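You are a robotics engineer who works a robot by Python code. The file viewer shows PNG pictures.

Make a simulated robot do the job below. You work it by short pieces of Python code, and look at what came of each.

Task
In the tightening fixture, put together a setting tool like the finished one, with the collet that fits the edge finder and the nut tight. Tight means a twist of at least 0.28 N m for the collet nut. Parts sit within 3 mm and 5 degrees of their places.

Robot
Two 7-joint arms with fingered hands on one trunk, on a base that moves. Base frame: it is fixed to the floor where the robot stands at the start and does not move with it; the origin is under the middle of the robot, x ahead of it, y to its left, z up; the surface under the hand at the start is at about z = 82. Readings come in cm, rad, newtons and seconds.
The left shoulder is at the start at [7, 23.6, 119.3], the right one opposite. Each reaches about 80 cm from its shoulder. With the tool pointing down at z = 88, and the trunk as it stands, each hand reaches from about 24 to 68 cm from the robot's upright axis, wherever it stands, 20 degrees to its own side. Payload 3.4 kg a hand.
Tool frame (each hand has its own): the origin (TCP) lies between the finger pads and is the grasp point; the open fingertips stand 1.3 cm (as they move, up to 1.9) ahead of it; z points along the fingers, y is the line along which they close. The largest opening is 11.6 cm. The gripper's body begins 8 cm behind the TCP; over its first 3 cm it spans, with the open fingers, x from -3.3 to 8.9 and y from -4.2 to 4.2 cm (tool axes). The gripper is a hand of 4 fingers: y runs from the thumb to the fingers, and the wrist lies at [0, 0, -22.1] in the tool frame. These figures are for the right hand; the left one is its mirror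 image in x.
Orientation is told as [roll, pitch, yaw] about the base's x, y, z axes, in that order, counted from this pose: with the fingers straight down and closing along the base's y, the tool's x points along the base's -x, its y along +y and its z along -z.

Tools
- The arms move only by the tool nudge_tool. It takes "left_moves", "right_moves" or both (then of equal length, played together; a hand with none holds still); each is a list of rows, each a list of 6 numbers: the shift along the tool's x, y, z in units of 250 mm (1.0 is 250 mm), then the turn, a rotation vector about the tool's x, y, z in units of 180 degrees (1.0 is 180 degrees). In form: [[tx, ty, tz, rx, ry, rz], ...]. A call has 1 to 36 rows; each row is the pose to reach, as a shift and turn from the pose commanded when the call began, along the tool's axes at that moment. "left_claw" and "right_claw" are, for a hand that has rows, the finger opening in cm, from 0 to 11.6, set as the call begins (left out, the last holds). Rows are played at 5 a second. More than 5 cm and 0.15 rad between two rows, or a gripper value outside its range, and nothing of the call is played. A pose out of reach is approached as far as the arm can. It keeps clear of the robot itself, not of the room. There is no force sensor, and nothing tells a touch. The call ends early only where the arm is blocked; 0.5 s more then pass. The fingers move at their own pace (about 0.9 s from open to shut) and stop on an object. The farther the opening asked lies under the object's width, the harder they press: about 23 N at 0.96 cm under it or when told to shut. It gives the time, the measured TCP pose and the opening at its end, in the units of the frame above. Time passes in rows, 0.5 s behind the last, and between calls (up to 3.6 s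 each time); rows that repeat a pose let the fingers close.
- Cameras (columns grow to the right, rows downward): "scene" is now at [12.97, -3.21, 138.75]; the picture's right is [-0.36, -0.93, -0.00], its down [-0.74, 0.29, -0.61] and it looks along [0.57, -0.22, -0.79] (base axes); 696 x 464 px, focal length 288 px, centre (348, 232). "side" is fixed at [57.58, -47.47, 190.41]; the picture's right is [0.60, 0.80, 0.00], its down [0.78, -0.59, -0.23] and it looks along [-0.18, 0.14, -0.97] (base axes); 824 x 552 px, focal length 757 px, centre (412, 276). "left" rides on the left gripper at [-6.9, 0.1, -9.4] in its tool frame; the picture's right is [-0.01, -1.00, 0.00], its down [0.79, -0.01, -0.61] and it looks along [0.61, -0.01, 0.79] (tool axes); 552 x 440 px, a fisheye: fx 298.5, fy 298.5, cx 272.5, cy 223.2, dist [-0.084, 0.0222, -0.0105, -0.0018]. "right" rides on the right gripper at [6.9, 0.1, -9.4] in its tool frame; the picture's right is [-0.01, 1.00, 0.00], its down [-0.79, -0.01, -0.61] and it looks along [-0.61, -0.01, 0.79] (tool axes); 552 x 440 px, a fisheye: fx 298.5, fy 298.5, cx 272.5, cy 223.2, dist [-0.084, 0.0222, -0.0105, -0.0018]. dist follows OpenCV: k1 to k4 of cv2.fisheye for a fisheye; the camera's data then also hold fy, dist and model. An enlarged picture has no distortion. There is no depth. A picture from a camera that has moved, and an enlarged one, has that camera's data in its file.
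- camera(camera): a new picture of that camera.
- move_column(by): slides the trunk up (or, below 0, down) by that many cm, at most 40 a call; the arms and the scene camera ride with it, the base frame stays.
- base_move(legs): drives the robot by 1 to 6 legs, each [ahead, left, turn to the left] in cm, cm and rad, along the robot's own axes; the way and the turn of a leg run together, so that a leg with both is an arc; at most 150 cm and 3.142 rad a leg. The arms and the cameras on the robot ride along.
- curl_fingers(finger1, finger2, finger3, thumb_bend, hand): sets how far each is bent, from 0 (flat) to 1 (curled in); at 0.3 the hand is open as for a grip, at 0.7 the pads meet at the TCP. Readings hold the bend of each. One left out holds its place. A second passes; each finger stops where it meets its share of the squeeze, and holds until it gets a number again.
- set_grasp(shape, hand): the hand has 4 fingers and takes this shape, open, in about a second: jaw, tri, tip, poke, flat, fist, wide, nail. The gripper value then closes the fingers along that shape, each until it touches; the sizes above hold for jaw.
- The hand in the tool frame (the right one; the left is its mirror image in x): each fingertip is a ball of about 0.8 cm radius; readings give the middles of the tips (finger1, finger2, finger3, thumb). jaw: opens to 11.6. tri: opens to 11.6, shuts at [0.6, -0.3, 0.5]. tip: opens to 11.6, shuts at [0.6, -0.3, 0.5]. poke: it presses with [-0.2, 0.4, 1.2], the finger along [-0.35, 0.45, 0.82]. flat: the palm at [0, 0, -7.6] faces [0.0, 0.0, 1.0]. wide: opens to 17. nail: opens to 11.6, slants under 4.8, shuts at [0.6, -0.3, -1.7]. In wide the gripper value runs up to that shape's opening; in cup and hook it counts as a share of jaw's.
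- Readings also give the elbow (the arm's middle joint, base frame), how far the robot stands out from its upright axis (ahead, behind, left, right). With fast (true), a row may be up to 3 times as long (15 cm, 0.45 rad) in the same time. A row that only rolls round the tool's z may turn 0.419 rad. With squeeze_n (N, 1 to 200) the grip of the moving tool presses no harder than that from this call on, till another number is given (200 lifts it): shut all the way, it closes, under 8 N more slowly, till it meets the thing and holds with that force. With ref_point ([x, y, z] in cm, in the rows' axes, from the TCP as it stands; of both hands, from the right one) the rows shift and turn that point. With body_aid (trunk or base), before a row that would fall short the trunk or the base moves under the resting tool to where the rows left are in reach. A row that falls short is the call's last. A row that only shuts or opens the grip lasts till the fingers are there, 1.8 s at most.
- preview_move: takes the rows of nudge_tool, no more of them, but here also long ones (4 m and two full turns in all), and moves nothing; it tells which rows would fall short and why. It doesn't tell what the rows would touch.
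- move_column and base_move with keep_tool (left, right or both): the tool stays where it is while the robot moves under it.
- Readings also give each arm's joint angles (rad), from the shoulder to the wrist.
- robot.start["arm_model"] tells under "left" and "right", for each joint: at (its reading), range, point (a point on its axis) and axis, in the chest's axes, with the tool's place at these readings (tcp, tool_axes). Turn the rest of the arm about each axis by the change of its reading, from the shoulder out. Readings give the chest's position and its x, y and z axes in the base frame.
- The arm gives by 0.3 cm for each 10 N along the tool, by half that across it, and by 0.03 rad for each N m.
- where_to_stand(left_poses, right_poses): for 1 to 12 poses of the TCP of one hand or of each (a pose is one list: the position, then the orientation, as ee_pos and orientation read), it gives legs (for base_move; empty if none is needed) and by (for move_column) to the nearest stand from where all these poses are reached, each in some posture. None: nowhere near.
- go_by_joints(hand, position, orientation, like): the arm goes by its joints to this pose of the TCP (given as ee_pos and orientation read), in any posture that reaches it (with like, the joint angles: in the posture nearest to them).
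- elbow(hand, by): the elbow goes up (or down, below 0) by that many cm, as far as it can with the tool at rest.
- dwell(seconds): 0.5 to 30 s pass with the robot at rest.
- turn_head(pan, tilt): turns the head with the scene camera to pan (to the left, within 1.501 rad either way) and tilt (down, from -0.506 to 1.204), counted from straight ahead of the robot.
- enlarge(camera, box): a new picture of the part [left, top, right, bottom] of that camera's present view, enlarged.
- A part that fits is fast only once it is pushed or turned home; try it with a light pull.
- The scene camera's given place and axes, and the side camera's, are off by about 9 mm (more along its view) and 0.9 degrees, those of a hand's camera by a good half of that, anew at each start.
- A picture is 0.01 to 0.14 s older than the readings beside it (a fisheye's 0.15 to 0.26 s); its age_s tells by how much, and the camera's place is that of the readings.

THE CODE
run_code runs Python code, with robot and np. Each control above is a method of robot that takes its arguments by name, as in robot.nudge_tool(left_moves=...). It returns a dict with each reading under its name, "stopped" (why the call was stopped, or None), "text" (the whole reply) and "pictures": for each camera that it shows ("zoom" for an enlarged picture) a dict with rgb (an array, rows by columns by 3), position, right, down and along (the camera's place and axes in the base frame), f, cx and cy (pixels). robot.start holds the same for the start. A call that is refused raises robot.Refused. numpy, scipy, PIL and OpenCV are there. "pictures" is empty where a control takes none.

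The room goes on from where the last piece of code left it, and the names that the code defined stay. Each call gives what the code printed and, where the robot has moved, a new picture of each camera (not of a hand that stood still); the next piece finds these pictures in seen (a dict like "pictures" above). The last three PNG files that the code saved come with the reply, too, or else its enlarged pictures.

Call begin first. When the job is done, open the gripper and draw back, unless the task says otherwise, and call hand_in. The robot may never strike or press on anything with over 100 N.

Request:
begin()

```text
The code runs in /workdir/runs/start0.
t: 0.0
left_ee_pos: [40.91, -3.51, 112.12]
left_orientation: [0.002, -0.001, -0.001]
left_width: 11.59
left_shape: jaw
left_bend: [0.3, 0.3, 0.3, 0.3]
left_fingertips: [[-1.91, 6.63, 0.44], [1.89, 6.62, 0.55], [1.91, -6.58, 0.52], [-1.91, -6.62, 0.54]]
left_joint angles: [1.765, 0.147, -1.316, 1.524, -1.388, 1.857, -0.145]
left_elbow: [33.96, 24.79, 125.44]
right_ee_pos: [29.33, -37.36, 118.97]
right_orientation: [0.001, 0.001, 0.0]
right_width: 11.6
right_shape: jaw
right_bend: [0.3, 0.3, 0.3, 0.3]
right_fingertips: [[1.87, 6.6, 0.46], [-1.89, 6.56, 0.5], [-1.91, -6.59, 0.49], [1.96, -6.63, 0.51]]
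right_joint angles: [0.602, 2.009, -0.026, 2.096, -0.923, 1.873, 2.054]
right_elbow: [2.93, -48.4, 130.49]
trunk travel left (down, up): [-70.0, 24.0]
robot x, y, heading: [-0.04, 0.18, 0.001]
stands out: [50.5, 26.3, 31.0, 56.1]
chest position: [0.27, -0.13, 119.42]
chest axes: [[1.0, 0.0, -0.002], [0.0, 1.0, 0.0015], [0.002, -0.0015, 1.0]]
head pan, tilt: [-0.374, 0.913]
at 0 s; pictures: scene, right, left, side
```

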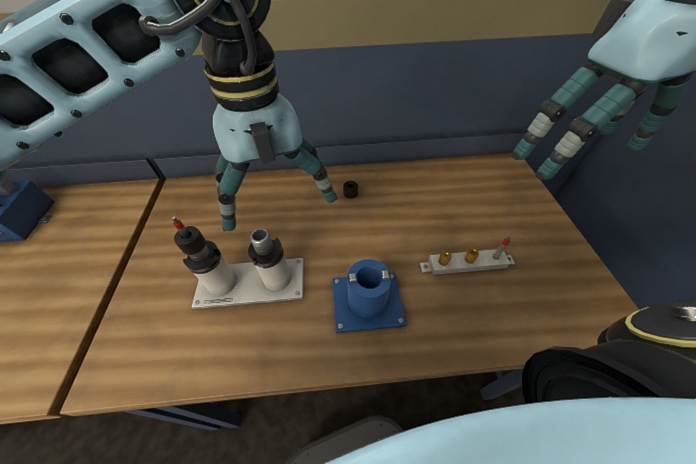

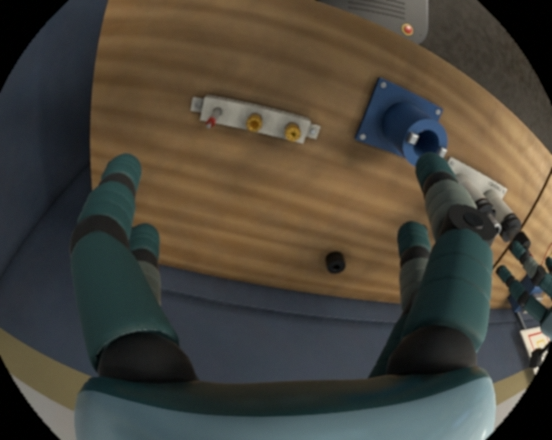

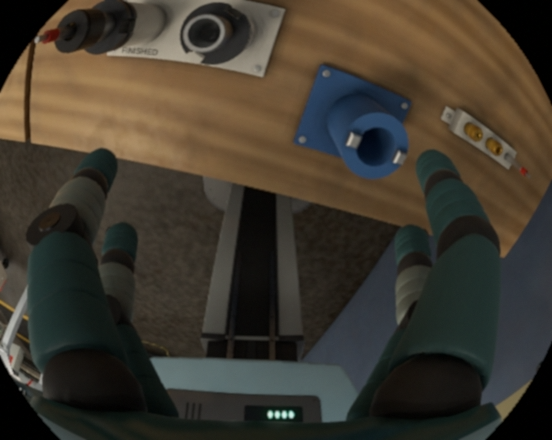

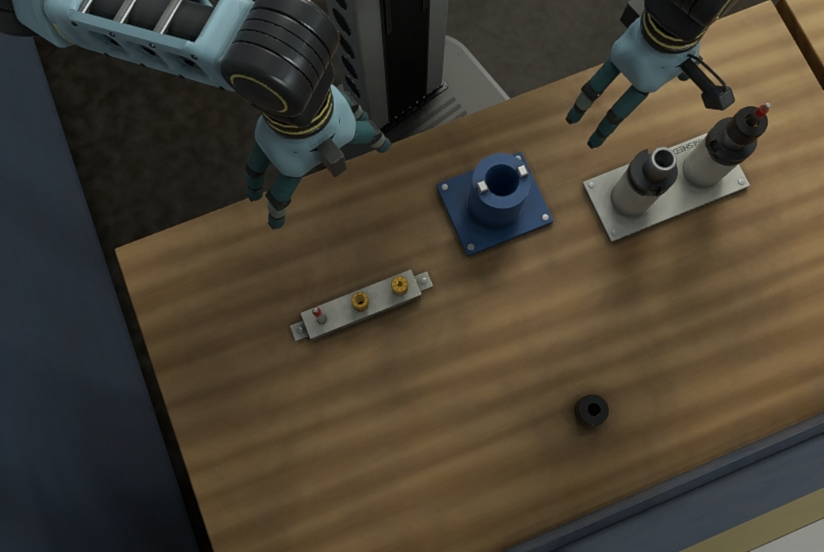

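```python
import json
print(robot.start.keys())
for k,v in robot.start['pictures'].items():
    print(k, {a:(b if a!='rgb' else b.shape) for a,b in v.items()})
print(robot.start['arm_model'])
from PIL import Image
r1=robot.enlarge(camera='scene', box=[150,200,330,320]); Image.fromarray(r1['pictures']['zoom']['rgb']).save('a.png')
r2=robot.enlarge(camera='scene', box=[410,215,530,295]); Image.fromarray(r2['pictures']['zoom']['rgb']).save('b.png')
r3=robot.enlarge(camera='scene', box=[300,245,440,340]); Image.fromarray(r3['pictures']['zoom']['rgb']).save('c.png')
print({a:(b if a!='rgb' else b.shape) for a,b in r1['pictures']['zoom'].items()})
print(r1['text'])
```

```text
dict_keys(['stopped', 'text', 't', 'left_ee_pos', 'left_orientation', 'left_width', 'left_shape', 'left_bend', 'left_fingertips', 'left_joint angles', 'left_elbow', 'right_ee_pos', 'right_orientation', 'right_width', 'right_shape', 'right_bend', 'right_fingertips', 'right_joint angles', 'right_elbow', 'trunk travel left (down, up)', 'robot x, y, heading', 'stands out', 'chest position', 'chest axes', 'head pan, tilt', 'pictures', 'arm_model'])
scene {'position': array([ 12.97,  -3.21, 138.75]), 'right': array([-3.643e-01, -9.313e-01, -7.000e-04]), 'down': array([-0.7381,  0.2892, -0.6096]), 'along': array([ 0.5679, -0.2216, -0.7927]), 'f': 287.5, 'cx': 348.0, 'cy': 232.0, 'age_s': 0.027, 'rgb': (464, 696, 3)}
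right {'position': array([ 22.41, -37.41, 128.54]), 'right': array([0.0085, 1.    , 0.    ]), 'down': array([ 0.7953, -0.0068,  0.6061]), 'along': array([ 0.6061, -0.0052, -0.7953]), 'f': 298.5, 'cx': 272.5, 'cy': 223.2, 'fy': 298.5, 'dist': array([-0.084 ,  0.0222, -0.0105, -0.0018]), 'model': 'fisheye', 'age_s': 0.227, 'rgb': (440, 552, 3)}
left {'position': array([ 48.04,  -3.53, 121.7 ]), 'right': array([ 0.0092, -1.    , -0.001 ]), 'down': array([-0.7954, -0.0079,  0.6061]), 'along': array([-0.6061, -0.0048, -0.7954]), 'f': 298.5, 'cx': 272.5, 'cy': 223.2, 'fy': 298.5, 'dist': array([-0.084 ,  0.0222, -0.0105, -0.0018]), 'model': 'fisheye', 'age_s': 0.234, 'rgb': (440, 552, 3)}
side {'position': array([ 57.58, -47.47, 190.41]), 'right': array([0.6039, 0.7971, 0.    ]), 'down': array([ 0.7763, -0.5881, -0.2269]), 'along': array([-0.1809,  0.137 , -0.9739]), 'f': 756.8, 'cx': 412.0, 'cy': 276.0, 'age_s': 0.028, 'rgb': (552, 824, 3)}
{'left': {'at': [1.76418, 0.14748, -1.31598, 1.52315, -1.38684, 1.85773, -0.14416], 'range': [[-1.15192, 2.96706], [-0.40143, 2.56563], [-2.56563, 2.56563], [0.03491, 2.51327], [-2.86234, 2.86234], [-2.00713, 2.00713], [-3.00197, 3.00197]], 'point': [[6.76, 17.1, 0.0], [6.76, 23.79, -0.01], [14.72, 25.0, 1.56], [33.56, 25.07, 6.03], [37.65, 16.41, 9.31], [40.47, -3.17, 15.19], [40.49, -3.18, 9.69]], 'axis': [[0.0, -1.0, 0.0015], [-0.1942, 0.0015, 0.981], [-0.9703, -0.1472, -0.1918], [0.2242, -0.2508, -0.9417], [-0.1366, 0.9487, -0.2851], [0.9897, 0.1434, 0.0032], [-0.0035, 0.0018, 1.0]], 'slides': [False, False, False, False, False, False, False], 'tcp': [40.55, -3.21, -6.95], 'tool_axes': [[-1.0, 0.0002, -0.0035], [0.0002, 1.0, -0.0018], [0.0035, -0.0018, -1.0]]}, 'right': {'at': [0.60266, 2.0094, -0.02583, 2.09597, -0.92241, 1.87309, 2.05408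], 'range': [[-1.15192, 2.96706], [-0.40143, 2.56563], [-2.56563, 2.56563], [0.03491, 2.51327], [-2.86234, 2.86234], [-2.00713, 2.00713], [-3.00197, 3.00197]], 'point': [[6.76, -16.74, 0.05], [6.76, -23.43, 0.06], [4.78, -30.85, 2.94], [2.55, -48.21, 11.22], [11.36, -46.14, 15.79], [28.78, -36.96, 21.96], [28.79, -36.97, 16.46]], 'axis': [[0.0, -1.0, 0.0015], [-0.8227, -0.0008, -0.5685], [-0.2414, -0.9048, 0.3507], [-0.4933, 0.4256, 0.7586], [0.8441, 0.4449, 0.2992], [-0.4654, 0.8851, -0.0032], [0.0029, -0.0021, -1.0]], 'slides': [False, False, False, False, False, False, False], 'tcp': [28.84, -37.01, -0.18], 'tool_axes': [[-1.0, -0.0008, -0.0029], [-0.0008, 1.0, -0.0021], [0.0029, -0.0021, -1.0]]}}
{'position': array([ 12.97,  -3.21, 138.75]), 'right': array([-3.643e-01, -9.313e-01, -7.000e-04]), 'down': array([-0.7381,  0.2892, -0.6096]), 'along': array([ 0.5679, -0.2216, -0.7927]), 'f': 1111.6, 'cx': 765.6, 'cy': 123.7, 'age_s': 0.027, 'rgb': (464, 696, 3)}
3.87 times; it has an f, cx and cy of its own
at 0 s; pictures: a.png, b.png, c.png
```

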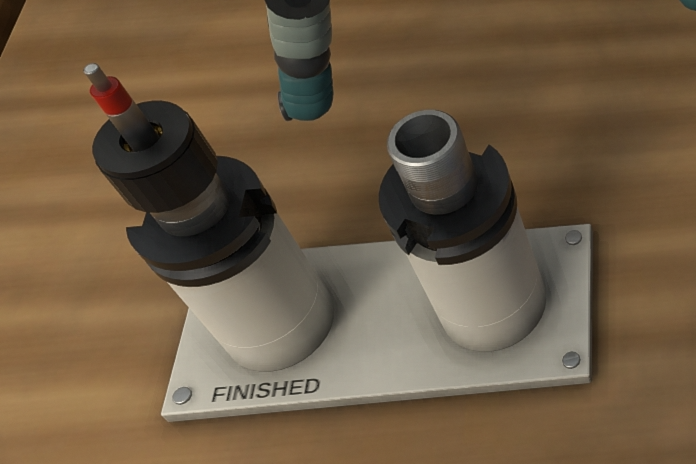

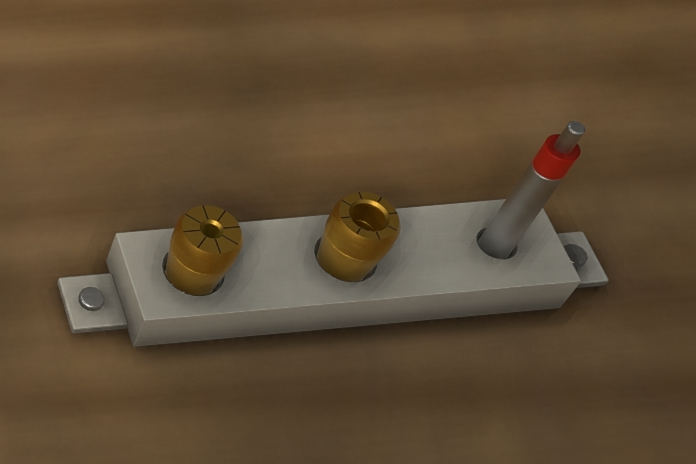

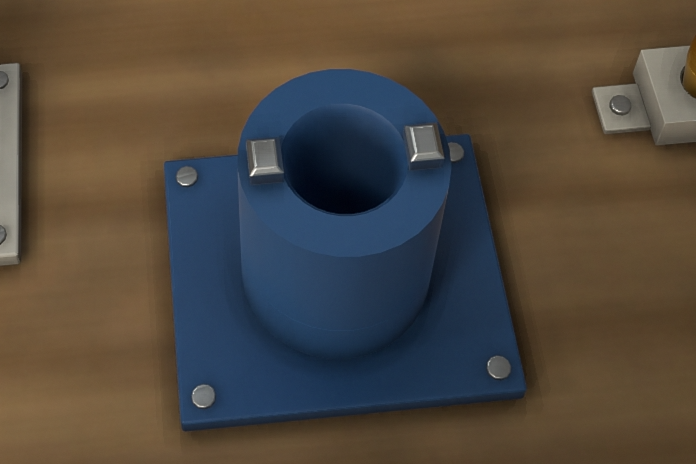

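```python
Z={}
def zoom(cam,box,name=None):
    r=robot.enlarge(camera=cam, box=[int(b) for b in box]); p=r['pictures']['zoom']
    if name:
        Image.fromarray(p['rgb']).save(name+'.png'); Z[name]=p
    return p
Z['sc_stand']=r1['pictures']['zoom'];Z['sc_rack']=r2['pictures']['zoom'];Z['sc_fix']=r3['pictures']['zoom']
zoom('side',[580,90,790,250],'sd_stand')
zoom('side',[285,255,440,350],'sd_rack')
zoom('side',[420,140,590,260],'sd_fix')
```

```text
at 0 s; pictures: sd_stand.png, sd_rack.png, sd_fix.png
```

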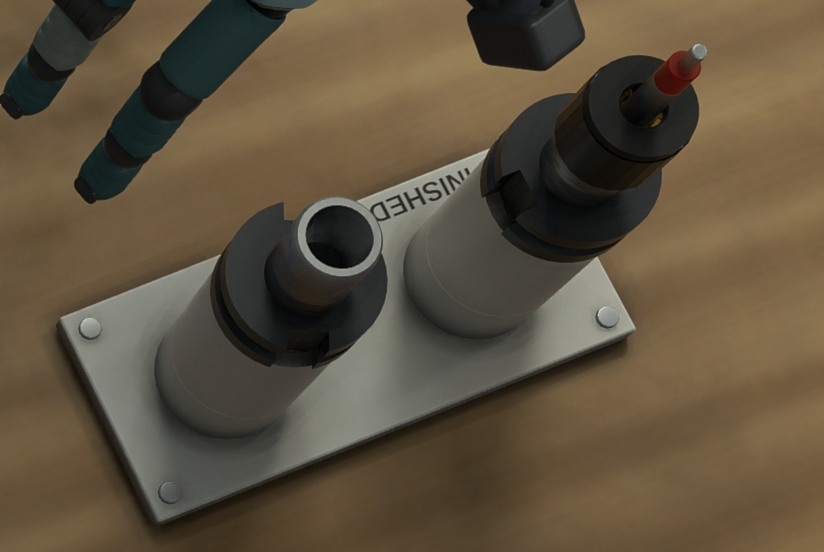

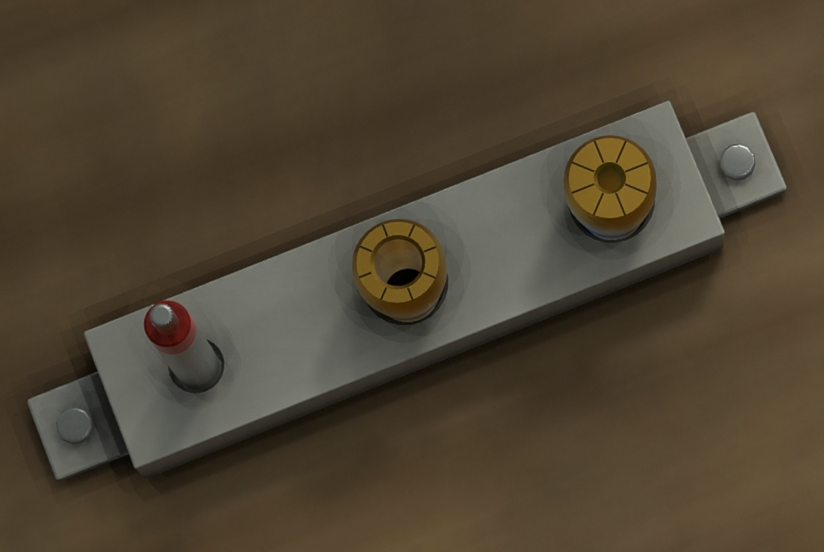

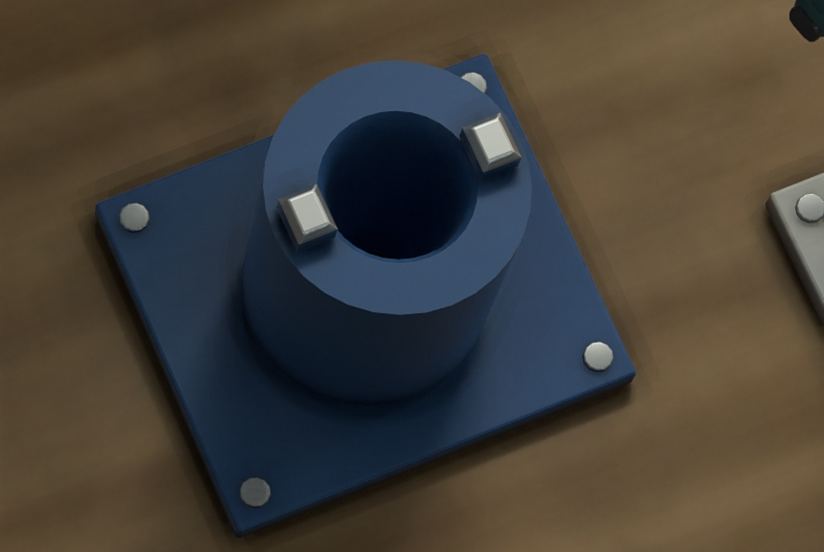

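```python
zoom('side',[540,375,645,445],'sd_nut')
zoom('scene',[295,152,411,229],'sc_nut')
zoom('scene',[140,205,256,282],'sc_fin')
```

```text
at 0 s; pictures: sd_nut.png, sc_nut.png, sc_fin.png
```

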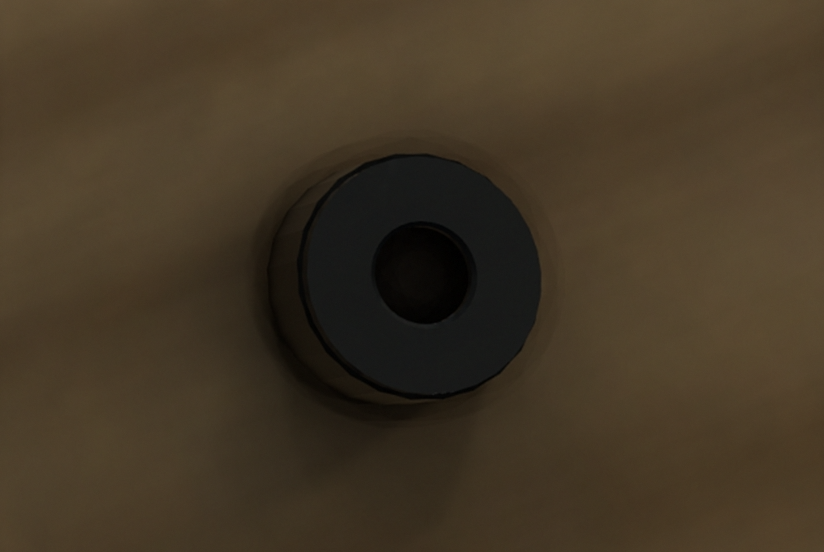

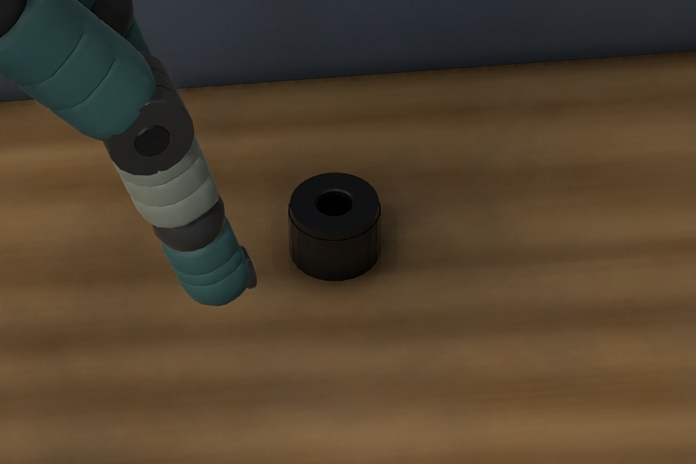

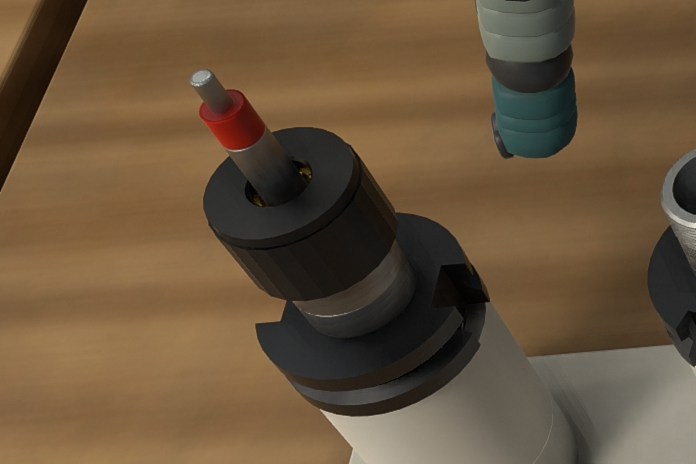

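```python
import cv2
from scipy.spatial.transform import Rotation as Rot
from scipy.optimize import least_squares
np.set_printoptions(precision=3,suppress=True,linewidth=160)
def camR(p): return np.array([p['right'],p['down'],p['along']]).T
def ray(p,u,v):
    x=(u-p['cx'])/p['f']; y=(v-p['cy'])/p.get('fy',p['f'])
    if p.get('model')=='fisheye':
        q=cv2.fisheye.undistortPoints(np.array([[[x,y]]],float),np.eye(3),np.array(p['dist'],float))[0,0]; x,y=q
    d=camR(p)@np.array([x,y,1.]); return np.array(p['position'],float), d/np.linalg.norm(d)
def proj(p,X):
    X=np.atleast_2d(X); c=(X-p['position'])@camR(p)
    x=c[:,0]/c[:,2]; y=c[:,1]/c[:,2]
    if p.get('model')=='fisheye':
        r=np.hypot(c[:,0],c[:,1]); th=np.arctan2(r,c[:,2]); k=p['dist']
        td=th*(1+k[0]*th**2+k[1]*th**4+k[2]*th**6+k[3]*th**8); x=c[:,0]/r*td; y=c[:,1]/r*td
    return np.c_[x*p['f']+p['cx'], y*p.get('fy',p['f'])+p['cy']]
def tri(obs):
    A=np.zeros((3,3));b=np.zeros(3);rs=[]
    for p,u,v in obs:
        o,d=ray(p,u,v);M=np.eye(3)-np.outer(d,d);A+=M;b+=M@o;rs.append((o,M))
    X=np.linalg.solve(A,b); return X,[round(float(np.linalg.norm(M@(X-o))),2) for o,M in rs]
def onz(p,u,v,z):
    o,d=ray(p,u,v); return o+d*(z-o[2])/d[2]
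for n,o in {
 'fixbolt_nl':[(Z['sc_fix'],203,396),(Z['sd_fix'],472,84)],
 'fixbolt_nr':[(Z['sc_fix'],499,367),(Z['sd_fix'],134,217)],
 'fixbolt_fl':[(Z['sc_fix'],187,176),(Z['sd_fix'],598,355)],
 'fixbolt_fr':[(Z['sc_fix'],455,152),(Z['sd_fix'],255,492)],
 'keyL':[(Z['sc_fix'],264,153),(Z['sd_fix'],492,138)],
 'keyR':[(Z['sc_fix'],424,139),(Z['sd_fix'],307,211)],
 'fixtop':[(Z['sc_fix'],344,158),(Z['sd_fix'],398,185)],
 'holdertop':[(Z['sc_stand'],424,138),(Z['sd_stand'],340,236)],
 'fintip':[(Z['sc_stand'],92,69),(Z['sd_stand'],698,51)],
 'finnut':[(Z['sc_stand'],143,138),(Z['sd_stand'],644,105)],
 'col_small':[(Z['sc_rack'],212,228),(Z['sd_rack'],610,177)],
 'col_big':[(Z['sc_rack'],369,214),(Z['sd_rack'],398,261)],
 'eftip':[(Z['sc_rack'],576,128),(Z['sd_rack'],162,315)],
 'efhole':[(Z['sc_rack'],497,242),(Z['sd_rack'],196,364)],
 'nut':[(Z['sc_nut'],334,202),(Z['sd_nut'],424,272)],
 'standbolt_nr':[(Z['sc_stand'],571,359),(Z['sd_stand'],90,328)],
 'standbolt_fr':[(Z['sc_stand'],573,237),(Z['sd_stand'],169,492)],
 }.items(): print(n,*tri(o))
```

```text
fixbolt_nl [32.346 -8.68  82.41 ] [0.43, 0.43]
fixbolt_nr [ 29.142 -20.392  82.322] [0.5, 0.5]
fixbolt_fl [ 42.035 -11.4    82.327] [0.55, 0.55]
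fixbolt_fr [ 38.819 -23.113  82.309] [0.63, 0.63]
keyL [ 36.474 -12.95   92.708] [0.35, 0.35]
keyR [ 34.895 -18.738  92.641] [0.37, 0.37]
fixtop [ 35.688 -15.84   91.784] [0.41, 0.41]
holdertop [47.524  0.697 97.915] [0.49, 0.49]
fintip [ 50.732  12.191 104.217] [0.49, 0.49]
finnut [50.716 12.24  99.571] [0.57, 0.57]
col_small [ 37.595 -35.268  86.089] [0.62, 0.62]
col_big [ 35.984 -41.098  86.117] [0.66, 0.66]
eftip [ 34.406 -46.928  90.676] [0.66, 0.66]
efhole [ 34.319 -46.962  83.304] [0.74, 0.74]
nut [ 67.739 -24.534  83.837] [0.84, 0.84]
standbolt_nr [42.402 -2.633 82.345] [0.51, 0.51]
standbolt_fr [50.122 -4.775 82.231] [0.58, 0.58]
at 0 s; pictures: none, as the robot has not moved
```

```python
R0=np.diag([-1.,1.,-1.])
def Rof(rpy): return Rot.from_euler('xyz',rpy).as_matrix()@R0
def rpyof(R): return Rot.from_matrix(R@R0.T).as_euler('xyz')
def Ryaw(deg): return Rof([0,0,np.radians(deg)])
last=dict(robot.start)
def meas(h): return np.array(last[h+'_ee_pos'],float), Rof(last[h+'_orientation'])
cmd={h:(meas(h)[0],Rof([0,0,0])) for h in ('left','right')}
def upd(r):
    for k,v in r.items():
        if k not in('pictures',): last[k]=v
    return r
def mkrows(h,wps,step=3.0,rstep=0.13,base=None):
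    p0,Rc=base or cmd[h]; rows=[];poses=[]; pa,Ra=p0,Rc
    for pb,Rb in wps:
        pb=np.array(pb,float); rv=Rot.from_matrix(Ra.T@Rb).as_rotvec()
        n=max(1,int(np.ceil(max(np.linalg.norm(pb-pa)/step,np.linalg.norm(rv)/rstep)-1e-9)))
        for i in range(1,n+1):
            poses.append((pa+(pb-pa)*i/n, Ra@Rot.from_rotvec(rv*i/n).as_matrix()))
        pa,Ra=pb,Rb
    return poses
def torows(poses,base):
    p0,Rc=base
    return [[float(x) for x in np.r_[Rc.T@(p-p0)/25., Rot.from_matrix(Rc.T@R).as_rotvec()/np.pi]] for p,R in poses]
def state(h):
    p,R=meas(h)
    print(h,'t',last['t'],'pos',p,'rpy',np.degrees(last[h+'_orientation']).round(2),'err',p-cmd[h][0],'rerr',np.degrees(Rot.from_matrix(R@cmd[h][1].T).as_rotvec()).round(2),'w',last[h+'_width'],'j',np.round(last[h+'_joint angles'],2))
def play(h,poses,claw=None,quiet=False,**kw):
    i=0
    while i<len(poses):
        ch=poses[i:i+36]
        # keep total rotation below 170 deg per call
        for j,(p,R) in enumerate(ch):
            if np.linalg.norm(Rot.from_matrix(cmd[h][1].T@R).as_rotvec())>2.95: ch=ch[:j];break
        a={h+'_moves':torows(ch,cmd[h])}
        if claw is not None and i==0: a[h+'_claw']=float(claw)
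        r=upd(robot.nudge_tool(**a,**kw)); i+=len(ch)
        if r['stopped']:
            print('STOPPED',r['stopped']); print(r['text']); cmd[h]=ch[-1]; state(h); cmd[h]=meas(h); return r
        cmd[h]=ch[-1]
    if not quiet: state(h)
    return r
def go(h,pos=None,R=None,via=[],claw=None,step=3.0,rstep=0.13,hold=0,**kw):
    if pos is None: pos=cmd[h][0]
    if R is None: R=cmd[h][1]
    if np.isscalar(R): R=Ryaw(R)
    poses=mkrows(h,list(via)+[(pos,R)],step,rstep); poses+= [poses[-1]]*hold
    return play(h,poses,claw,**kw)
def prev(h,wps):
    r=robot.preview_move(**{h+'_moves':torows([(np.array(p,float),Ryaw(R) if np.isscalar(R) else R) for p,R in wps],cmd[h])}); print(r['text']); return r
prev('right',[([36,-41,100],0),([36,-41,86],0)])
prev('right',[([35.7,-15.8,110],0),([35.7,-15.8,97],0)])
prev('right',[([47.5,0.7,112],0),([47.5,0.7,94],0)])
prev('right',[([67.7,-24.5,95],0),([67.7,-24.5,83],0)])
prev('left',[([47.5,0.7,112],0),([47.5,0.7,94],0),([47.5,0.7,108],0),([35.7,-15.8,108],0),([35.7,-15.8,94],0)])
print(robot.where_to_stand(right_poses=[[67.7,-24.5,83,0,0,0],[35.7,-15.8,100,0,0,0]])['text'])
```

```text
every row is in reach
right fingertips at the last pose, as now bent (base frame): [[33.9, -34.3, 85.5], [37.7, -34.3, 85.5], [37.8, -47.5, 85.5], [34.0, -47.5, 85.5]]
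every row is in reach
right fingertips at the last pose, as now bent (base frame): [[33.6, -9.1, 96.5], [37.4, -9.1, 96.5], [37.4, -22.3, 96.5], [33.6, -22.3, 96.5]]
right hand would fall short: row 1, 2 (row 1: the arm would meet the other arm; short by 12.9 cm and 0.0 rad; the last pose is in reach with the trunk moved by 5.0 cm; with body_aid the robot looks for a place from which the rows are in reach)
right fingertips at the last pose, as now bent (base frame): [[45.4, 7.4, 93.5], [49.2, 7.4, 93.5], [49.2, -5.8, 93.5], [45.4, -5.8, 93.5]]
right hand would fall short: row 1, 2 (row 1: joint 1, 2 at its end (1 is at the shoulder); short by 11.1 cm and 0.0 rad; no clear posture reaches the last pose from here; it does with the base 10.0 cm ahead and 0.0 to the left; it does with the tool turned by [0.0, -0.524, 0.0] rad about the base axes; with body_aid the robot looks for a place from which the rows are in reach)
right fingertips at the last pose, as now bent (base frame): [[65.6, -17.8, 82.5], [69.4, -17.8, 82.5], [69.4, -31.0, 82.5], [65.6, -31.0, 82.5]]
every row is in reach
left fingertips at the last pose, as now bent (base frame): [[37.6, -9.1, 93.6], [33.8, -9.1, 93.6], [33.8, -22.3, 93.6], [37.6, -22.3, 93.6]]
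legs: [[15.0, 0.0, 0.0]]
by: -20.0
at 0 s; pictures: scene, side
```

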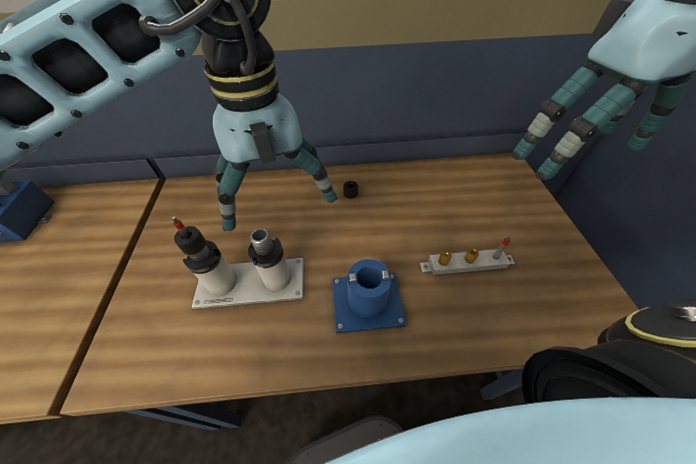

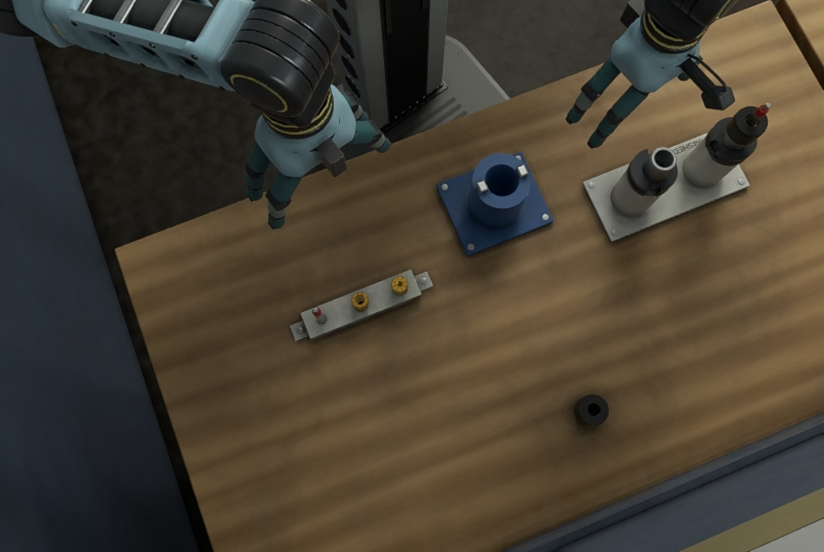

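```python
def snap(cam):
    r=robot.camera(camera=cam); return r['pictures'][cam]
SZ={'scene':(696,464),'side':(824,552),'left':(552,440),'right':(552,440)}
def zat(cam,X,half,name=None,p=None):
    p=p or snap(cam); W,H=SZ[cam]
    u,v=proj(p,np.array(X,float))[0]; d=np.linalg.norm(np.array(X)-p['position'])
    hh=max(half*p['f']/d,H/12.); hw=hh*W/H
    u=np.clip(u,hw,W-hw); v=np.clip(v,hh,H-hh)
    return zoom(cam,np.round([u-hw,v-hh,u+hw,v+hh]),name)
p=zat('left',[35.6,-15.8,86],10,'a'); print({a:(b if a!='rgb' else b.shape) for a,b in p.items()})
p=zat('left',[47.5,0.7,95],5,'b'); print({a:(b if a!='rgb' else b.shape) for a,b in p.items()})
p=zat('right',[36,-41,85],9,'c'); print({a:(b if a!='rgb' else b.shape) for a,b in p.items()})
```

```text
{'position': array([ 48.04,  -3.53, 121.7 ]), 'right': array([ 0.009, -1.   , -0.001]), 'down': array([-0.795, -0.008,  0.606]), 'along': array([-0.606, -0.005, -0.795]), 'f': 595.2, 'cx': 3.1, 'cy': 530.3, 'age_s': 0.234, 'rgb': (552, 552, 3)}
{'position': array([ 48.04,  -3.53, 121.7 ]), 'right': array([ 0.009, -1.   , -0.001]), 'down': array([-0.795, -0.008,  0.606]), 'along': array([-0.606, -0.005, -0.795]), 'f': 780.4, 'cx': 468.3, 'cy': 867.4, 'age_s': 0.234, 'rgb': (552, 552, 3)}
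{'position': array([ 22.41, -37.41, 128.54]), 'right': array([0.009, 1.   , 0.   ]), 'down': array([ 0.795, -0.007,  0.606]), 'along': array([ 0.606, -0.005, -0.795]), 'f': 940.5, 'cx': 367.4, 'cy': 653.3, 'age_s': 0.227, 'rgb': (552, 552, 3)}
at 0 s; pictures: a.png, b.png, c.png
```

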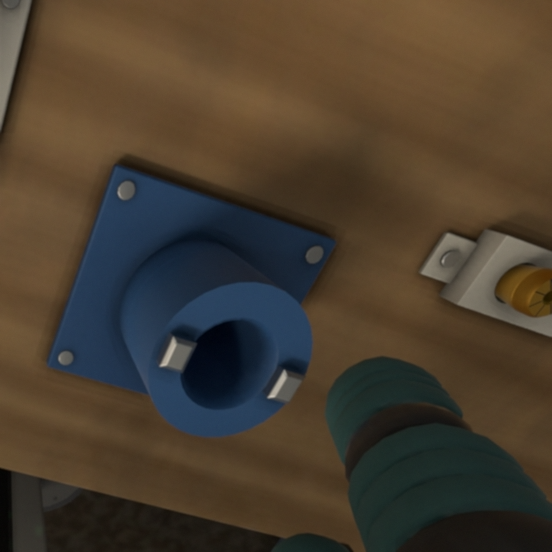

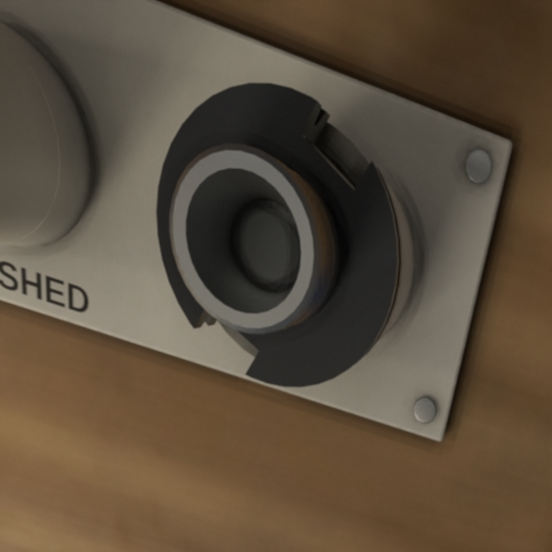

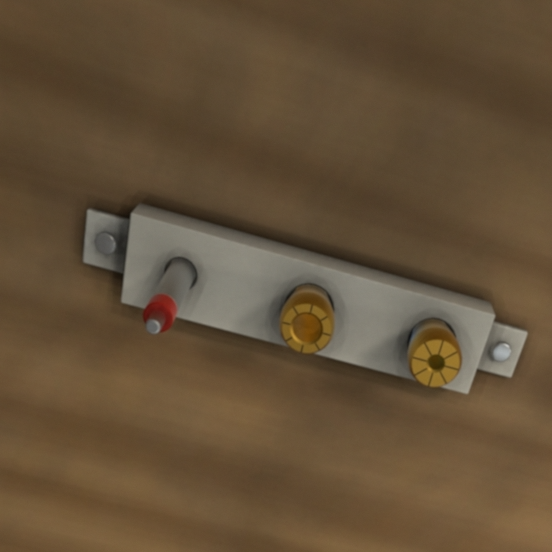

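```python
FIX=np.array([35.6,-15.85,86.]); HOLD=np.array([47.5,0.7,95.]); RACK=np.array([36,-41,85.])
views=[]
def collect(h,targets):
    robot.dwell(seconds=0.5)
    r=upd(robot.camera(camera=h)); p=r['pictures'][h]
    d={'hand':h,'pose':meas(h),'cmd':cmd[h],'full':p,'z':{}}
    for n,(X,half) in targets.items():
        u,v=proj(p,X)[0]
        if 30<u<520 and 20<v<360: d['z'][n]=zat(h,X,half,None,p)
    views.append(d); return d
def sheet(ims,name,cols=4,s=0.5):
    ims=[cv2.resize(i,None,fx=s,fy=s,interpolation=cv2.INTER_AREA) for i in ims]
    H=max(i.shape[0] for i in ims);W=max(i.shape[1] for i in ims)
    rows=(len(ims)+cols-1)//cols; S=np.zeros((rows*H,cols*W,3),np.uint8)
    for k,i in enumerate(ims): S[k//cols*H:k//cols*H+i.shape[0],k%cols*W:k%cols*W+i.shape[1]]=i
    Image.fromarray(S).save(name+'.png')
T={'fix':(FIX,9),'hold':(HOLD,4.5)}
collect('left',T)
for pos,rpy in [([40,-14,112],[0,0,0]),([48,-12,111],[0,0,10]),([39,-8,111],[0,0,55]),([35,-7,112],[0,0,90]),([42,-3,112],[-15,0,45]),([40,-17,111],[0,0,-35]),([36,-12,112],[0,15,0])]:
    go('left',pos,Rof(np.radians(rpy)))
    collect('left',T)
sheet([v['z']['fix']['rgb'] for v in views if 'fix' in v['z']],'a')
```

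```text
left t 2.8 pos [ 39.76 -13.94 111.88] rpy [ 0.11  0.06 -0.06] err [-0.24  0.06 -0.12] rerr [ 0.11  0.06 -0.06] w 11.59 j [ 1.88 -0.21 -1.43  1.15 -1.32  1.76 -0.17]
left t 4.6 pos [ 48.26 -11.95 110.77] rpy [-0.06  0.11  9.74] err [ 0.26  0.05 -0.23] rerr [-0.08  0.1  -0.26] w 11.59 j [ 1.86 -0.3  -1.5   0.74 -1.38  1.76 -0.33]
left t 7.2 pos [ 38.86  -7.98 110.99] rpy [ 0.   -0.17 55.  ] err [-0.14  0.02 -0.01] rerr [ 0.14 -0.1   0.  ] w 11.59 j [ 1.91  0.04 -1.5   1.47 -1.24  1.69  0.85]
left t 9.2 pos [ 34.98  -6.96 112.03] rpy [-0.11  0.17 89.9 ] err [-0.02  0.04  0.03] rerr [-0.17 -0.11 -0.1 ] w 11.59 j [ 2.    0.1  -1.5   1.64 -1.14  1.64  1.57]
left t 11.8 pos [ 41.91  -3.1  112.11] rpy [-15.07   0.    44.75] err [-0.09 -0.1   0.11] rerr [-0.05 -0.05 -0.25] w 11.59 j [ 1.89  0.36 -1.45  1.8  -1.4   1.52  0.68]
left t 15.1 pos [ 39.98 -17.01 111.01] rpy [ -0.17   0.34 -34.89] err [-0.02 -0.01  0.01] rerr [0.06 0.38 0.11] w 11.59 j [ 1.87 -0.35 -1.43  0.96 -1.35  1.76 -0.83]
left t 17.4 pos [ 35.94 -11.95 112.08] rpy [-0.29 15.01 -0.06] err [-0.06  0.05  0.08] rerr [-0.28  0.01  0.02] w 11.59 j [ 1.88 -0.15 -1.46  1.16 -1.05  1.79 -0.17]
at 18 s; pictures: scene, left, side, a.png
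```

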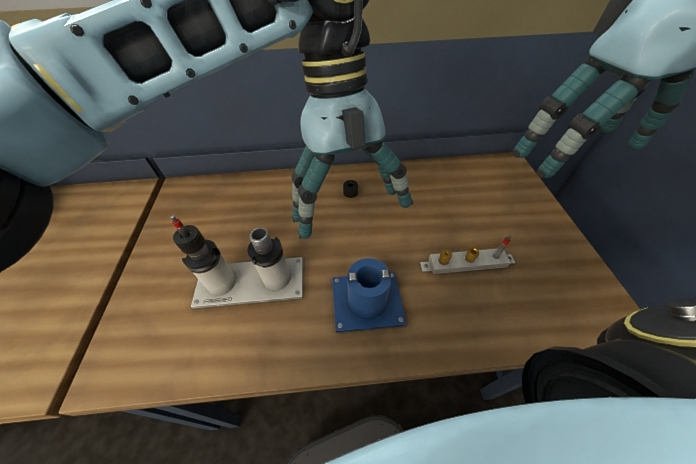

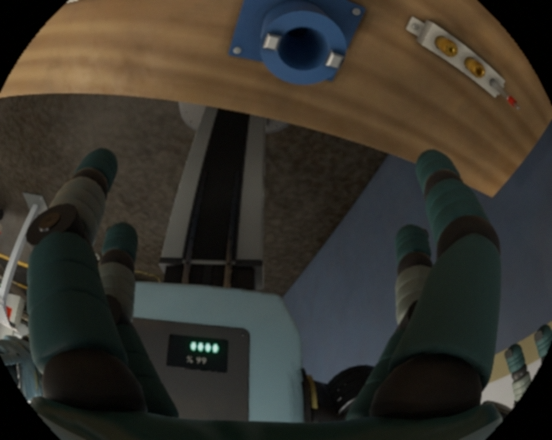

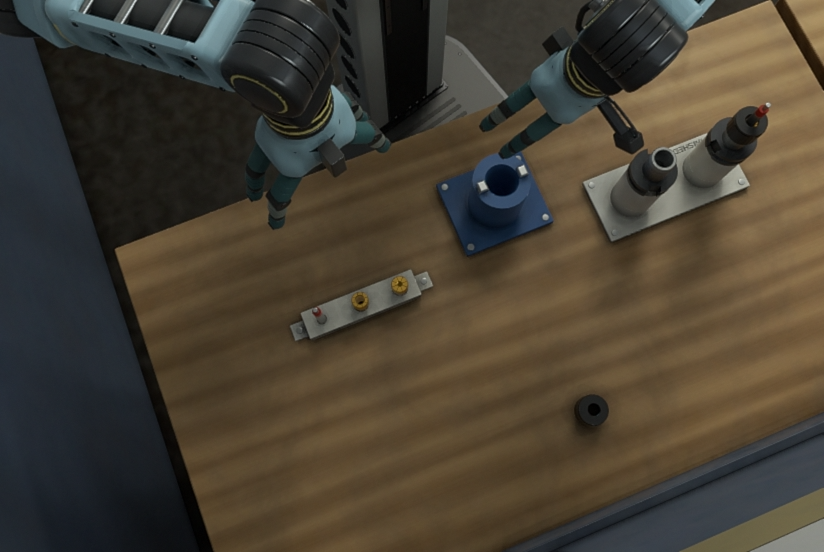

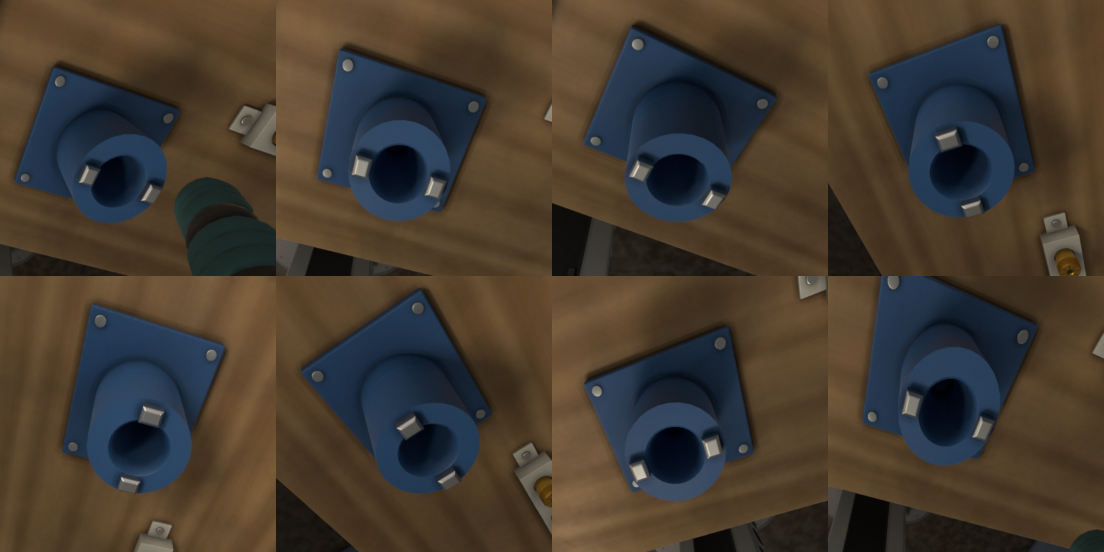

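```python
for v in views: print(v['pose'][0]-v['cmd'][0], np.degrees(Rot.from_matrix(v['pose'][1]@v['cmd'][1].T).as_rotvec()).round(2))
go('left',[52,-2,113],0); collect('left',T)
go('left',[47,8,113],80); collect('left',T)
go('left',[38,22,116],0)
T={'fix':(FIX,9),'hold':(HOLD,4.5),'rack':(RACK,9)}
n0=len(views)
collect('right',T)
for pos,rpy in [([31,-30,110],[0,0,0]),([31,-17,110],[0,0,0]),([26,-20,112],[0,-12,15]),([35,-24,110],[0,0,60]),([36,-27,108],[0,0,90]),([36,-30,108],[15,0,75]),([33,-13,110],[0,0,-40]),([36,-24,112],[0,0,-80]),([32,-38,104],[0,0,-15])]:
    go('right',pos,Rof(np.radians(rpy)))
    collect('right',T)
sheet([v['z']['fix']['rgb'] for v in views[n0-2:] if 'fix' in v['z']],'a')
sheet([v['z']['rack']['rgb'] for v in views[n0:] if 'rack' in v['z']],'b')
sheet([v['z']['hold']['rgb'] for v in views if 'hold' in v['z']],'c')
```

```text
[0. 0. 0.] [ 0.11 -0.06 -0.06]
[-0.24  0.06 -0.12] [ 0.11  0.06 -0.06]
[ 0.26  0.05 -0.23] [-0.08  0.1  -0.26]
[-0.14  0.02 -0.01] [ 0.14 -0.1   0.  ]
[-0.02  0.04  0.03] [-0.17 -0.11 -0.1 ]
[-0.09 -0.1   0.11] [-0.05 -0.05 -0.25]
[-0.02 -0.01  0.01] [0.06 0.38 0.11]
[-0.06  0.05  0.08] [-0.28  0.01  0.02]
left t 20.0 pos [ 52.05  -1.78 113.18] rpy [0.17 0.17 0.06] err [0.05 0.22 0.18] rerr [0.17 0.17 0.06] w 11.59 j [ 1.91  0.01 -1.56  0.95 -1.3   1.78 -0.6 ]
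left t 23.2 pos [ 46.86   8.07 113.19] rpy [-0.11 -0.23 79.98] err [-0.14  0.07  0.19] rerr [ 0.21 -0.15 -0.02] w 11.59 j [ 2.01  0.47 -1.64  1.54 -1.19  1.71  0.91]
left t 26.6 pos [ 38.05  21.91 116.08] rpy [-0.23  0.   -0.11] err [ 0.05 -0.09  0.08] rerr [-0.23  0.   -0.11] w 11.59 j [ 1.97  1.02 -1.4   2.   -1.14  1.93 -0.5 ]
right t 29.2 pos [ 31.25 -29.92 109.94] rpy [0.06 0.06 0.11] err [ 0.25  0.08 -0.06] rerr [0.06 0.06 0.11] w 11.6 j [ 0.27  2.04  0.09  2.34 -0.98  1.52  2.28]
right t 31.3 pos [ 30.8  -16.81 109.96] rpy [ 0.    0.06 -0.06] err [-0.2   0.19 -0.04] rerr [ 0.    0.06 -0.06] w 11.6 j [-0.18  2.41  0.67  2.35 -0.73  1.24  2.57]
right t 33.3 pos [ 28.02 -18.55 111.26] rpy [ 0.52 -6.7   8.65] err [ 2.02  1.45 -0.74] rerr [-0.59  5.29 -6.26] w 11.6 j [ 0.    2.19  0.65  2.51 -0.81  1.31  2.51]
right t 35.9 pos [ 36.43 -23.54 108.52] rpy [ 4.13  3.55 53.8 ] err [ 1.43  0.46 -1.48] rerr [-0.72  5.4  -6.32] w 11.6 j [-0.41  2.23  0.64  2.13 -0.92  1.44  1.46]
right t 38.1 pos [ 36.77 -26.72 106.56] rpy [ 5.1   0.97 83.94] err [ 0.77  0.28 -1.44] rerr [-0.7   5.15 -6.1 ] w 11.6 j [-0.45  2.08  0.64  2.14 -1.06  1.49  0.9 ]
right t 39.7 pos [ 36.34 -29.7  106.38] rpy [19.6   2.12 68.81] err [ 0.34  0.3  -1.62] rerr [-0.59  5.03 -6.27] w 11.6 j [-0.52  2.11  0.57  1.91 -0.88  1.63  0.95]
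right t 43.7 pos [ 35.55 -14.58 108.19] rpy [ -1.43   6.19 -31.91] err [ 2.55 -1.58 -1.81] rerr [2.48 5.85 8.16] w 11.6 j [-0.43  2.54  0.7   2.11 -0.68  1.22  3.02]
right t 44.8 pos [ 35.92 -15.63 108.24] rpy [ -1.49   6.42 -34.95] err [-0.08  8.37 -3.76] rerr [ 4.73  4.83 45.08] w 11.6 j [-0.39  2.56  0.63  2.1  -0.65  1.2   3.01]
right t 48.5 pos [ 42.11 -28.34  99.21] rpy [ 4.81  4.3  30.42] err [10.11  9.66 -4.79] rerr [ 4.3   5.03 45.19] w 11.6 j [-0.7   2.2   0.57  1.92 -1.09  1.27  1.68]
at 49 s; pictures: scene, right, left, side, a.png, b.png, c.png
```

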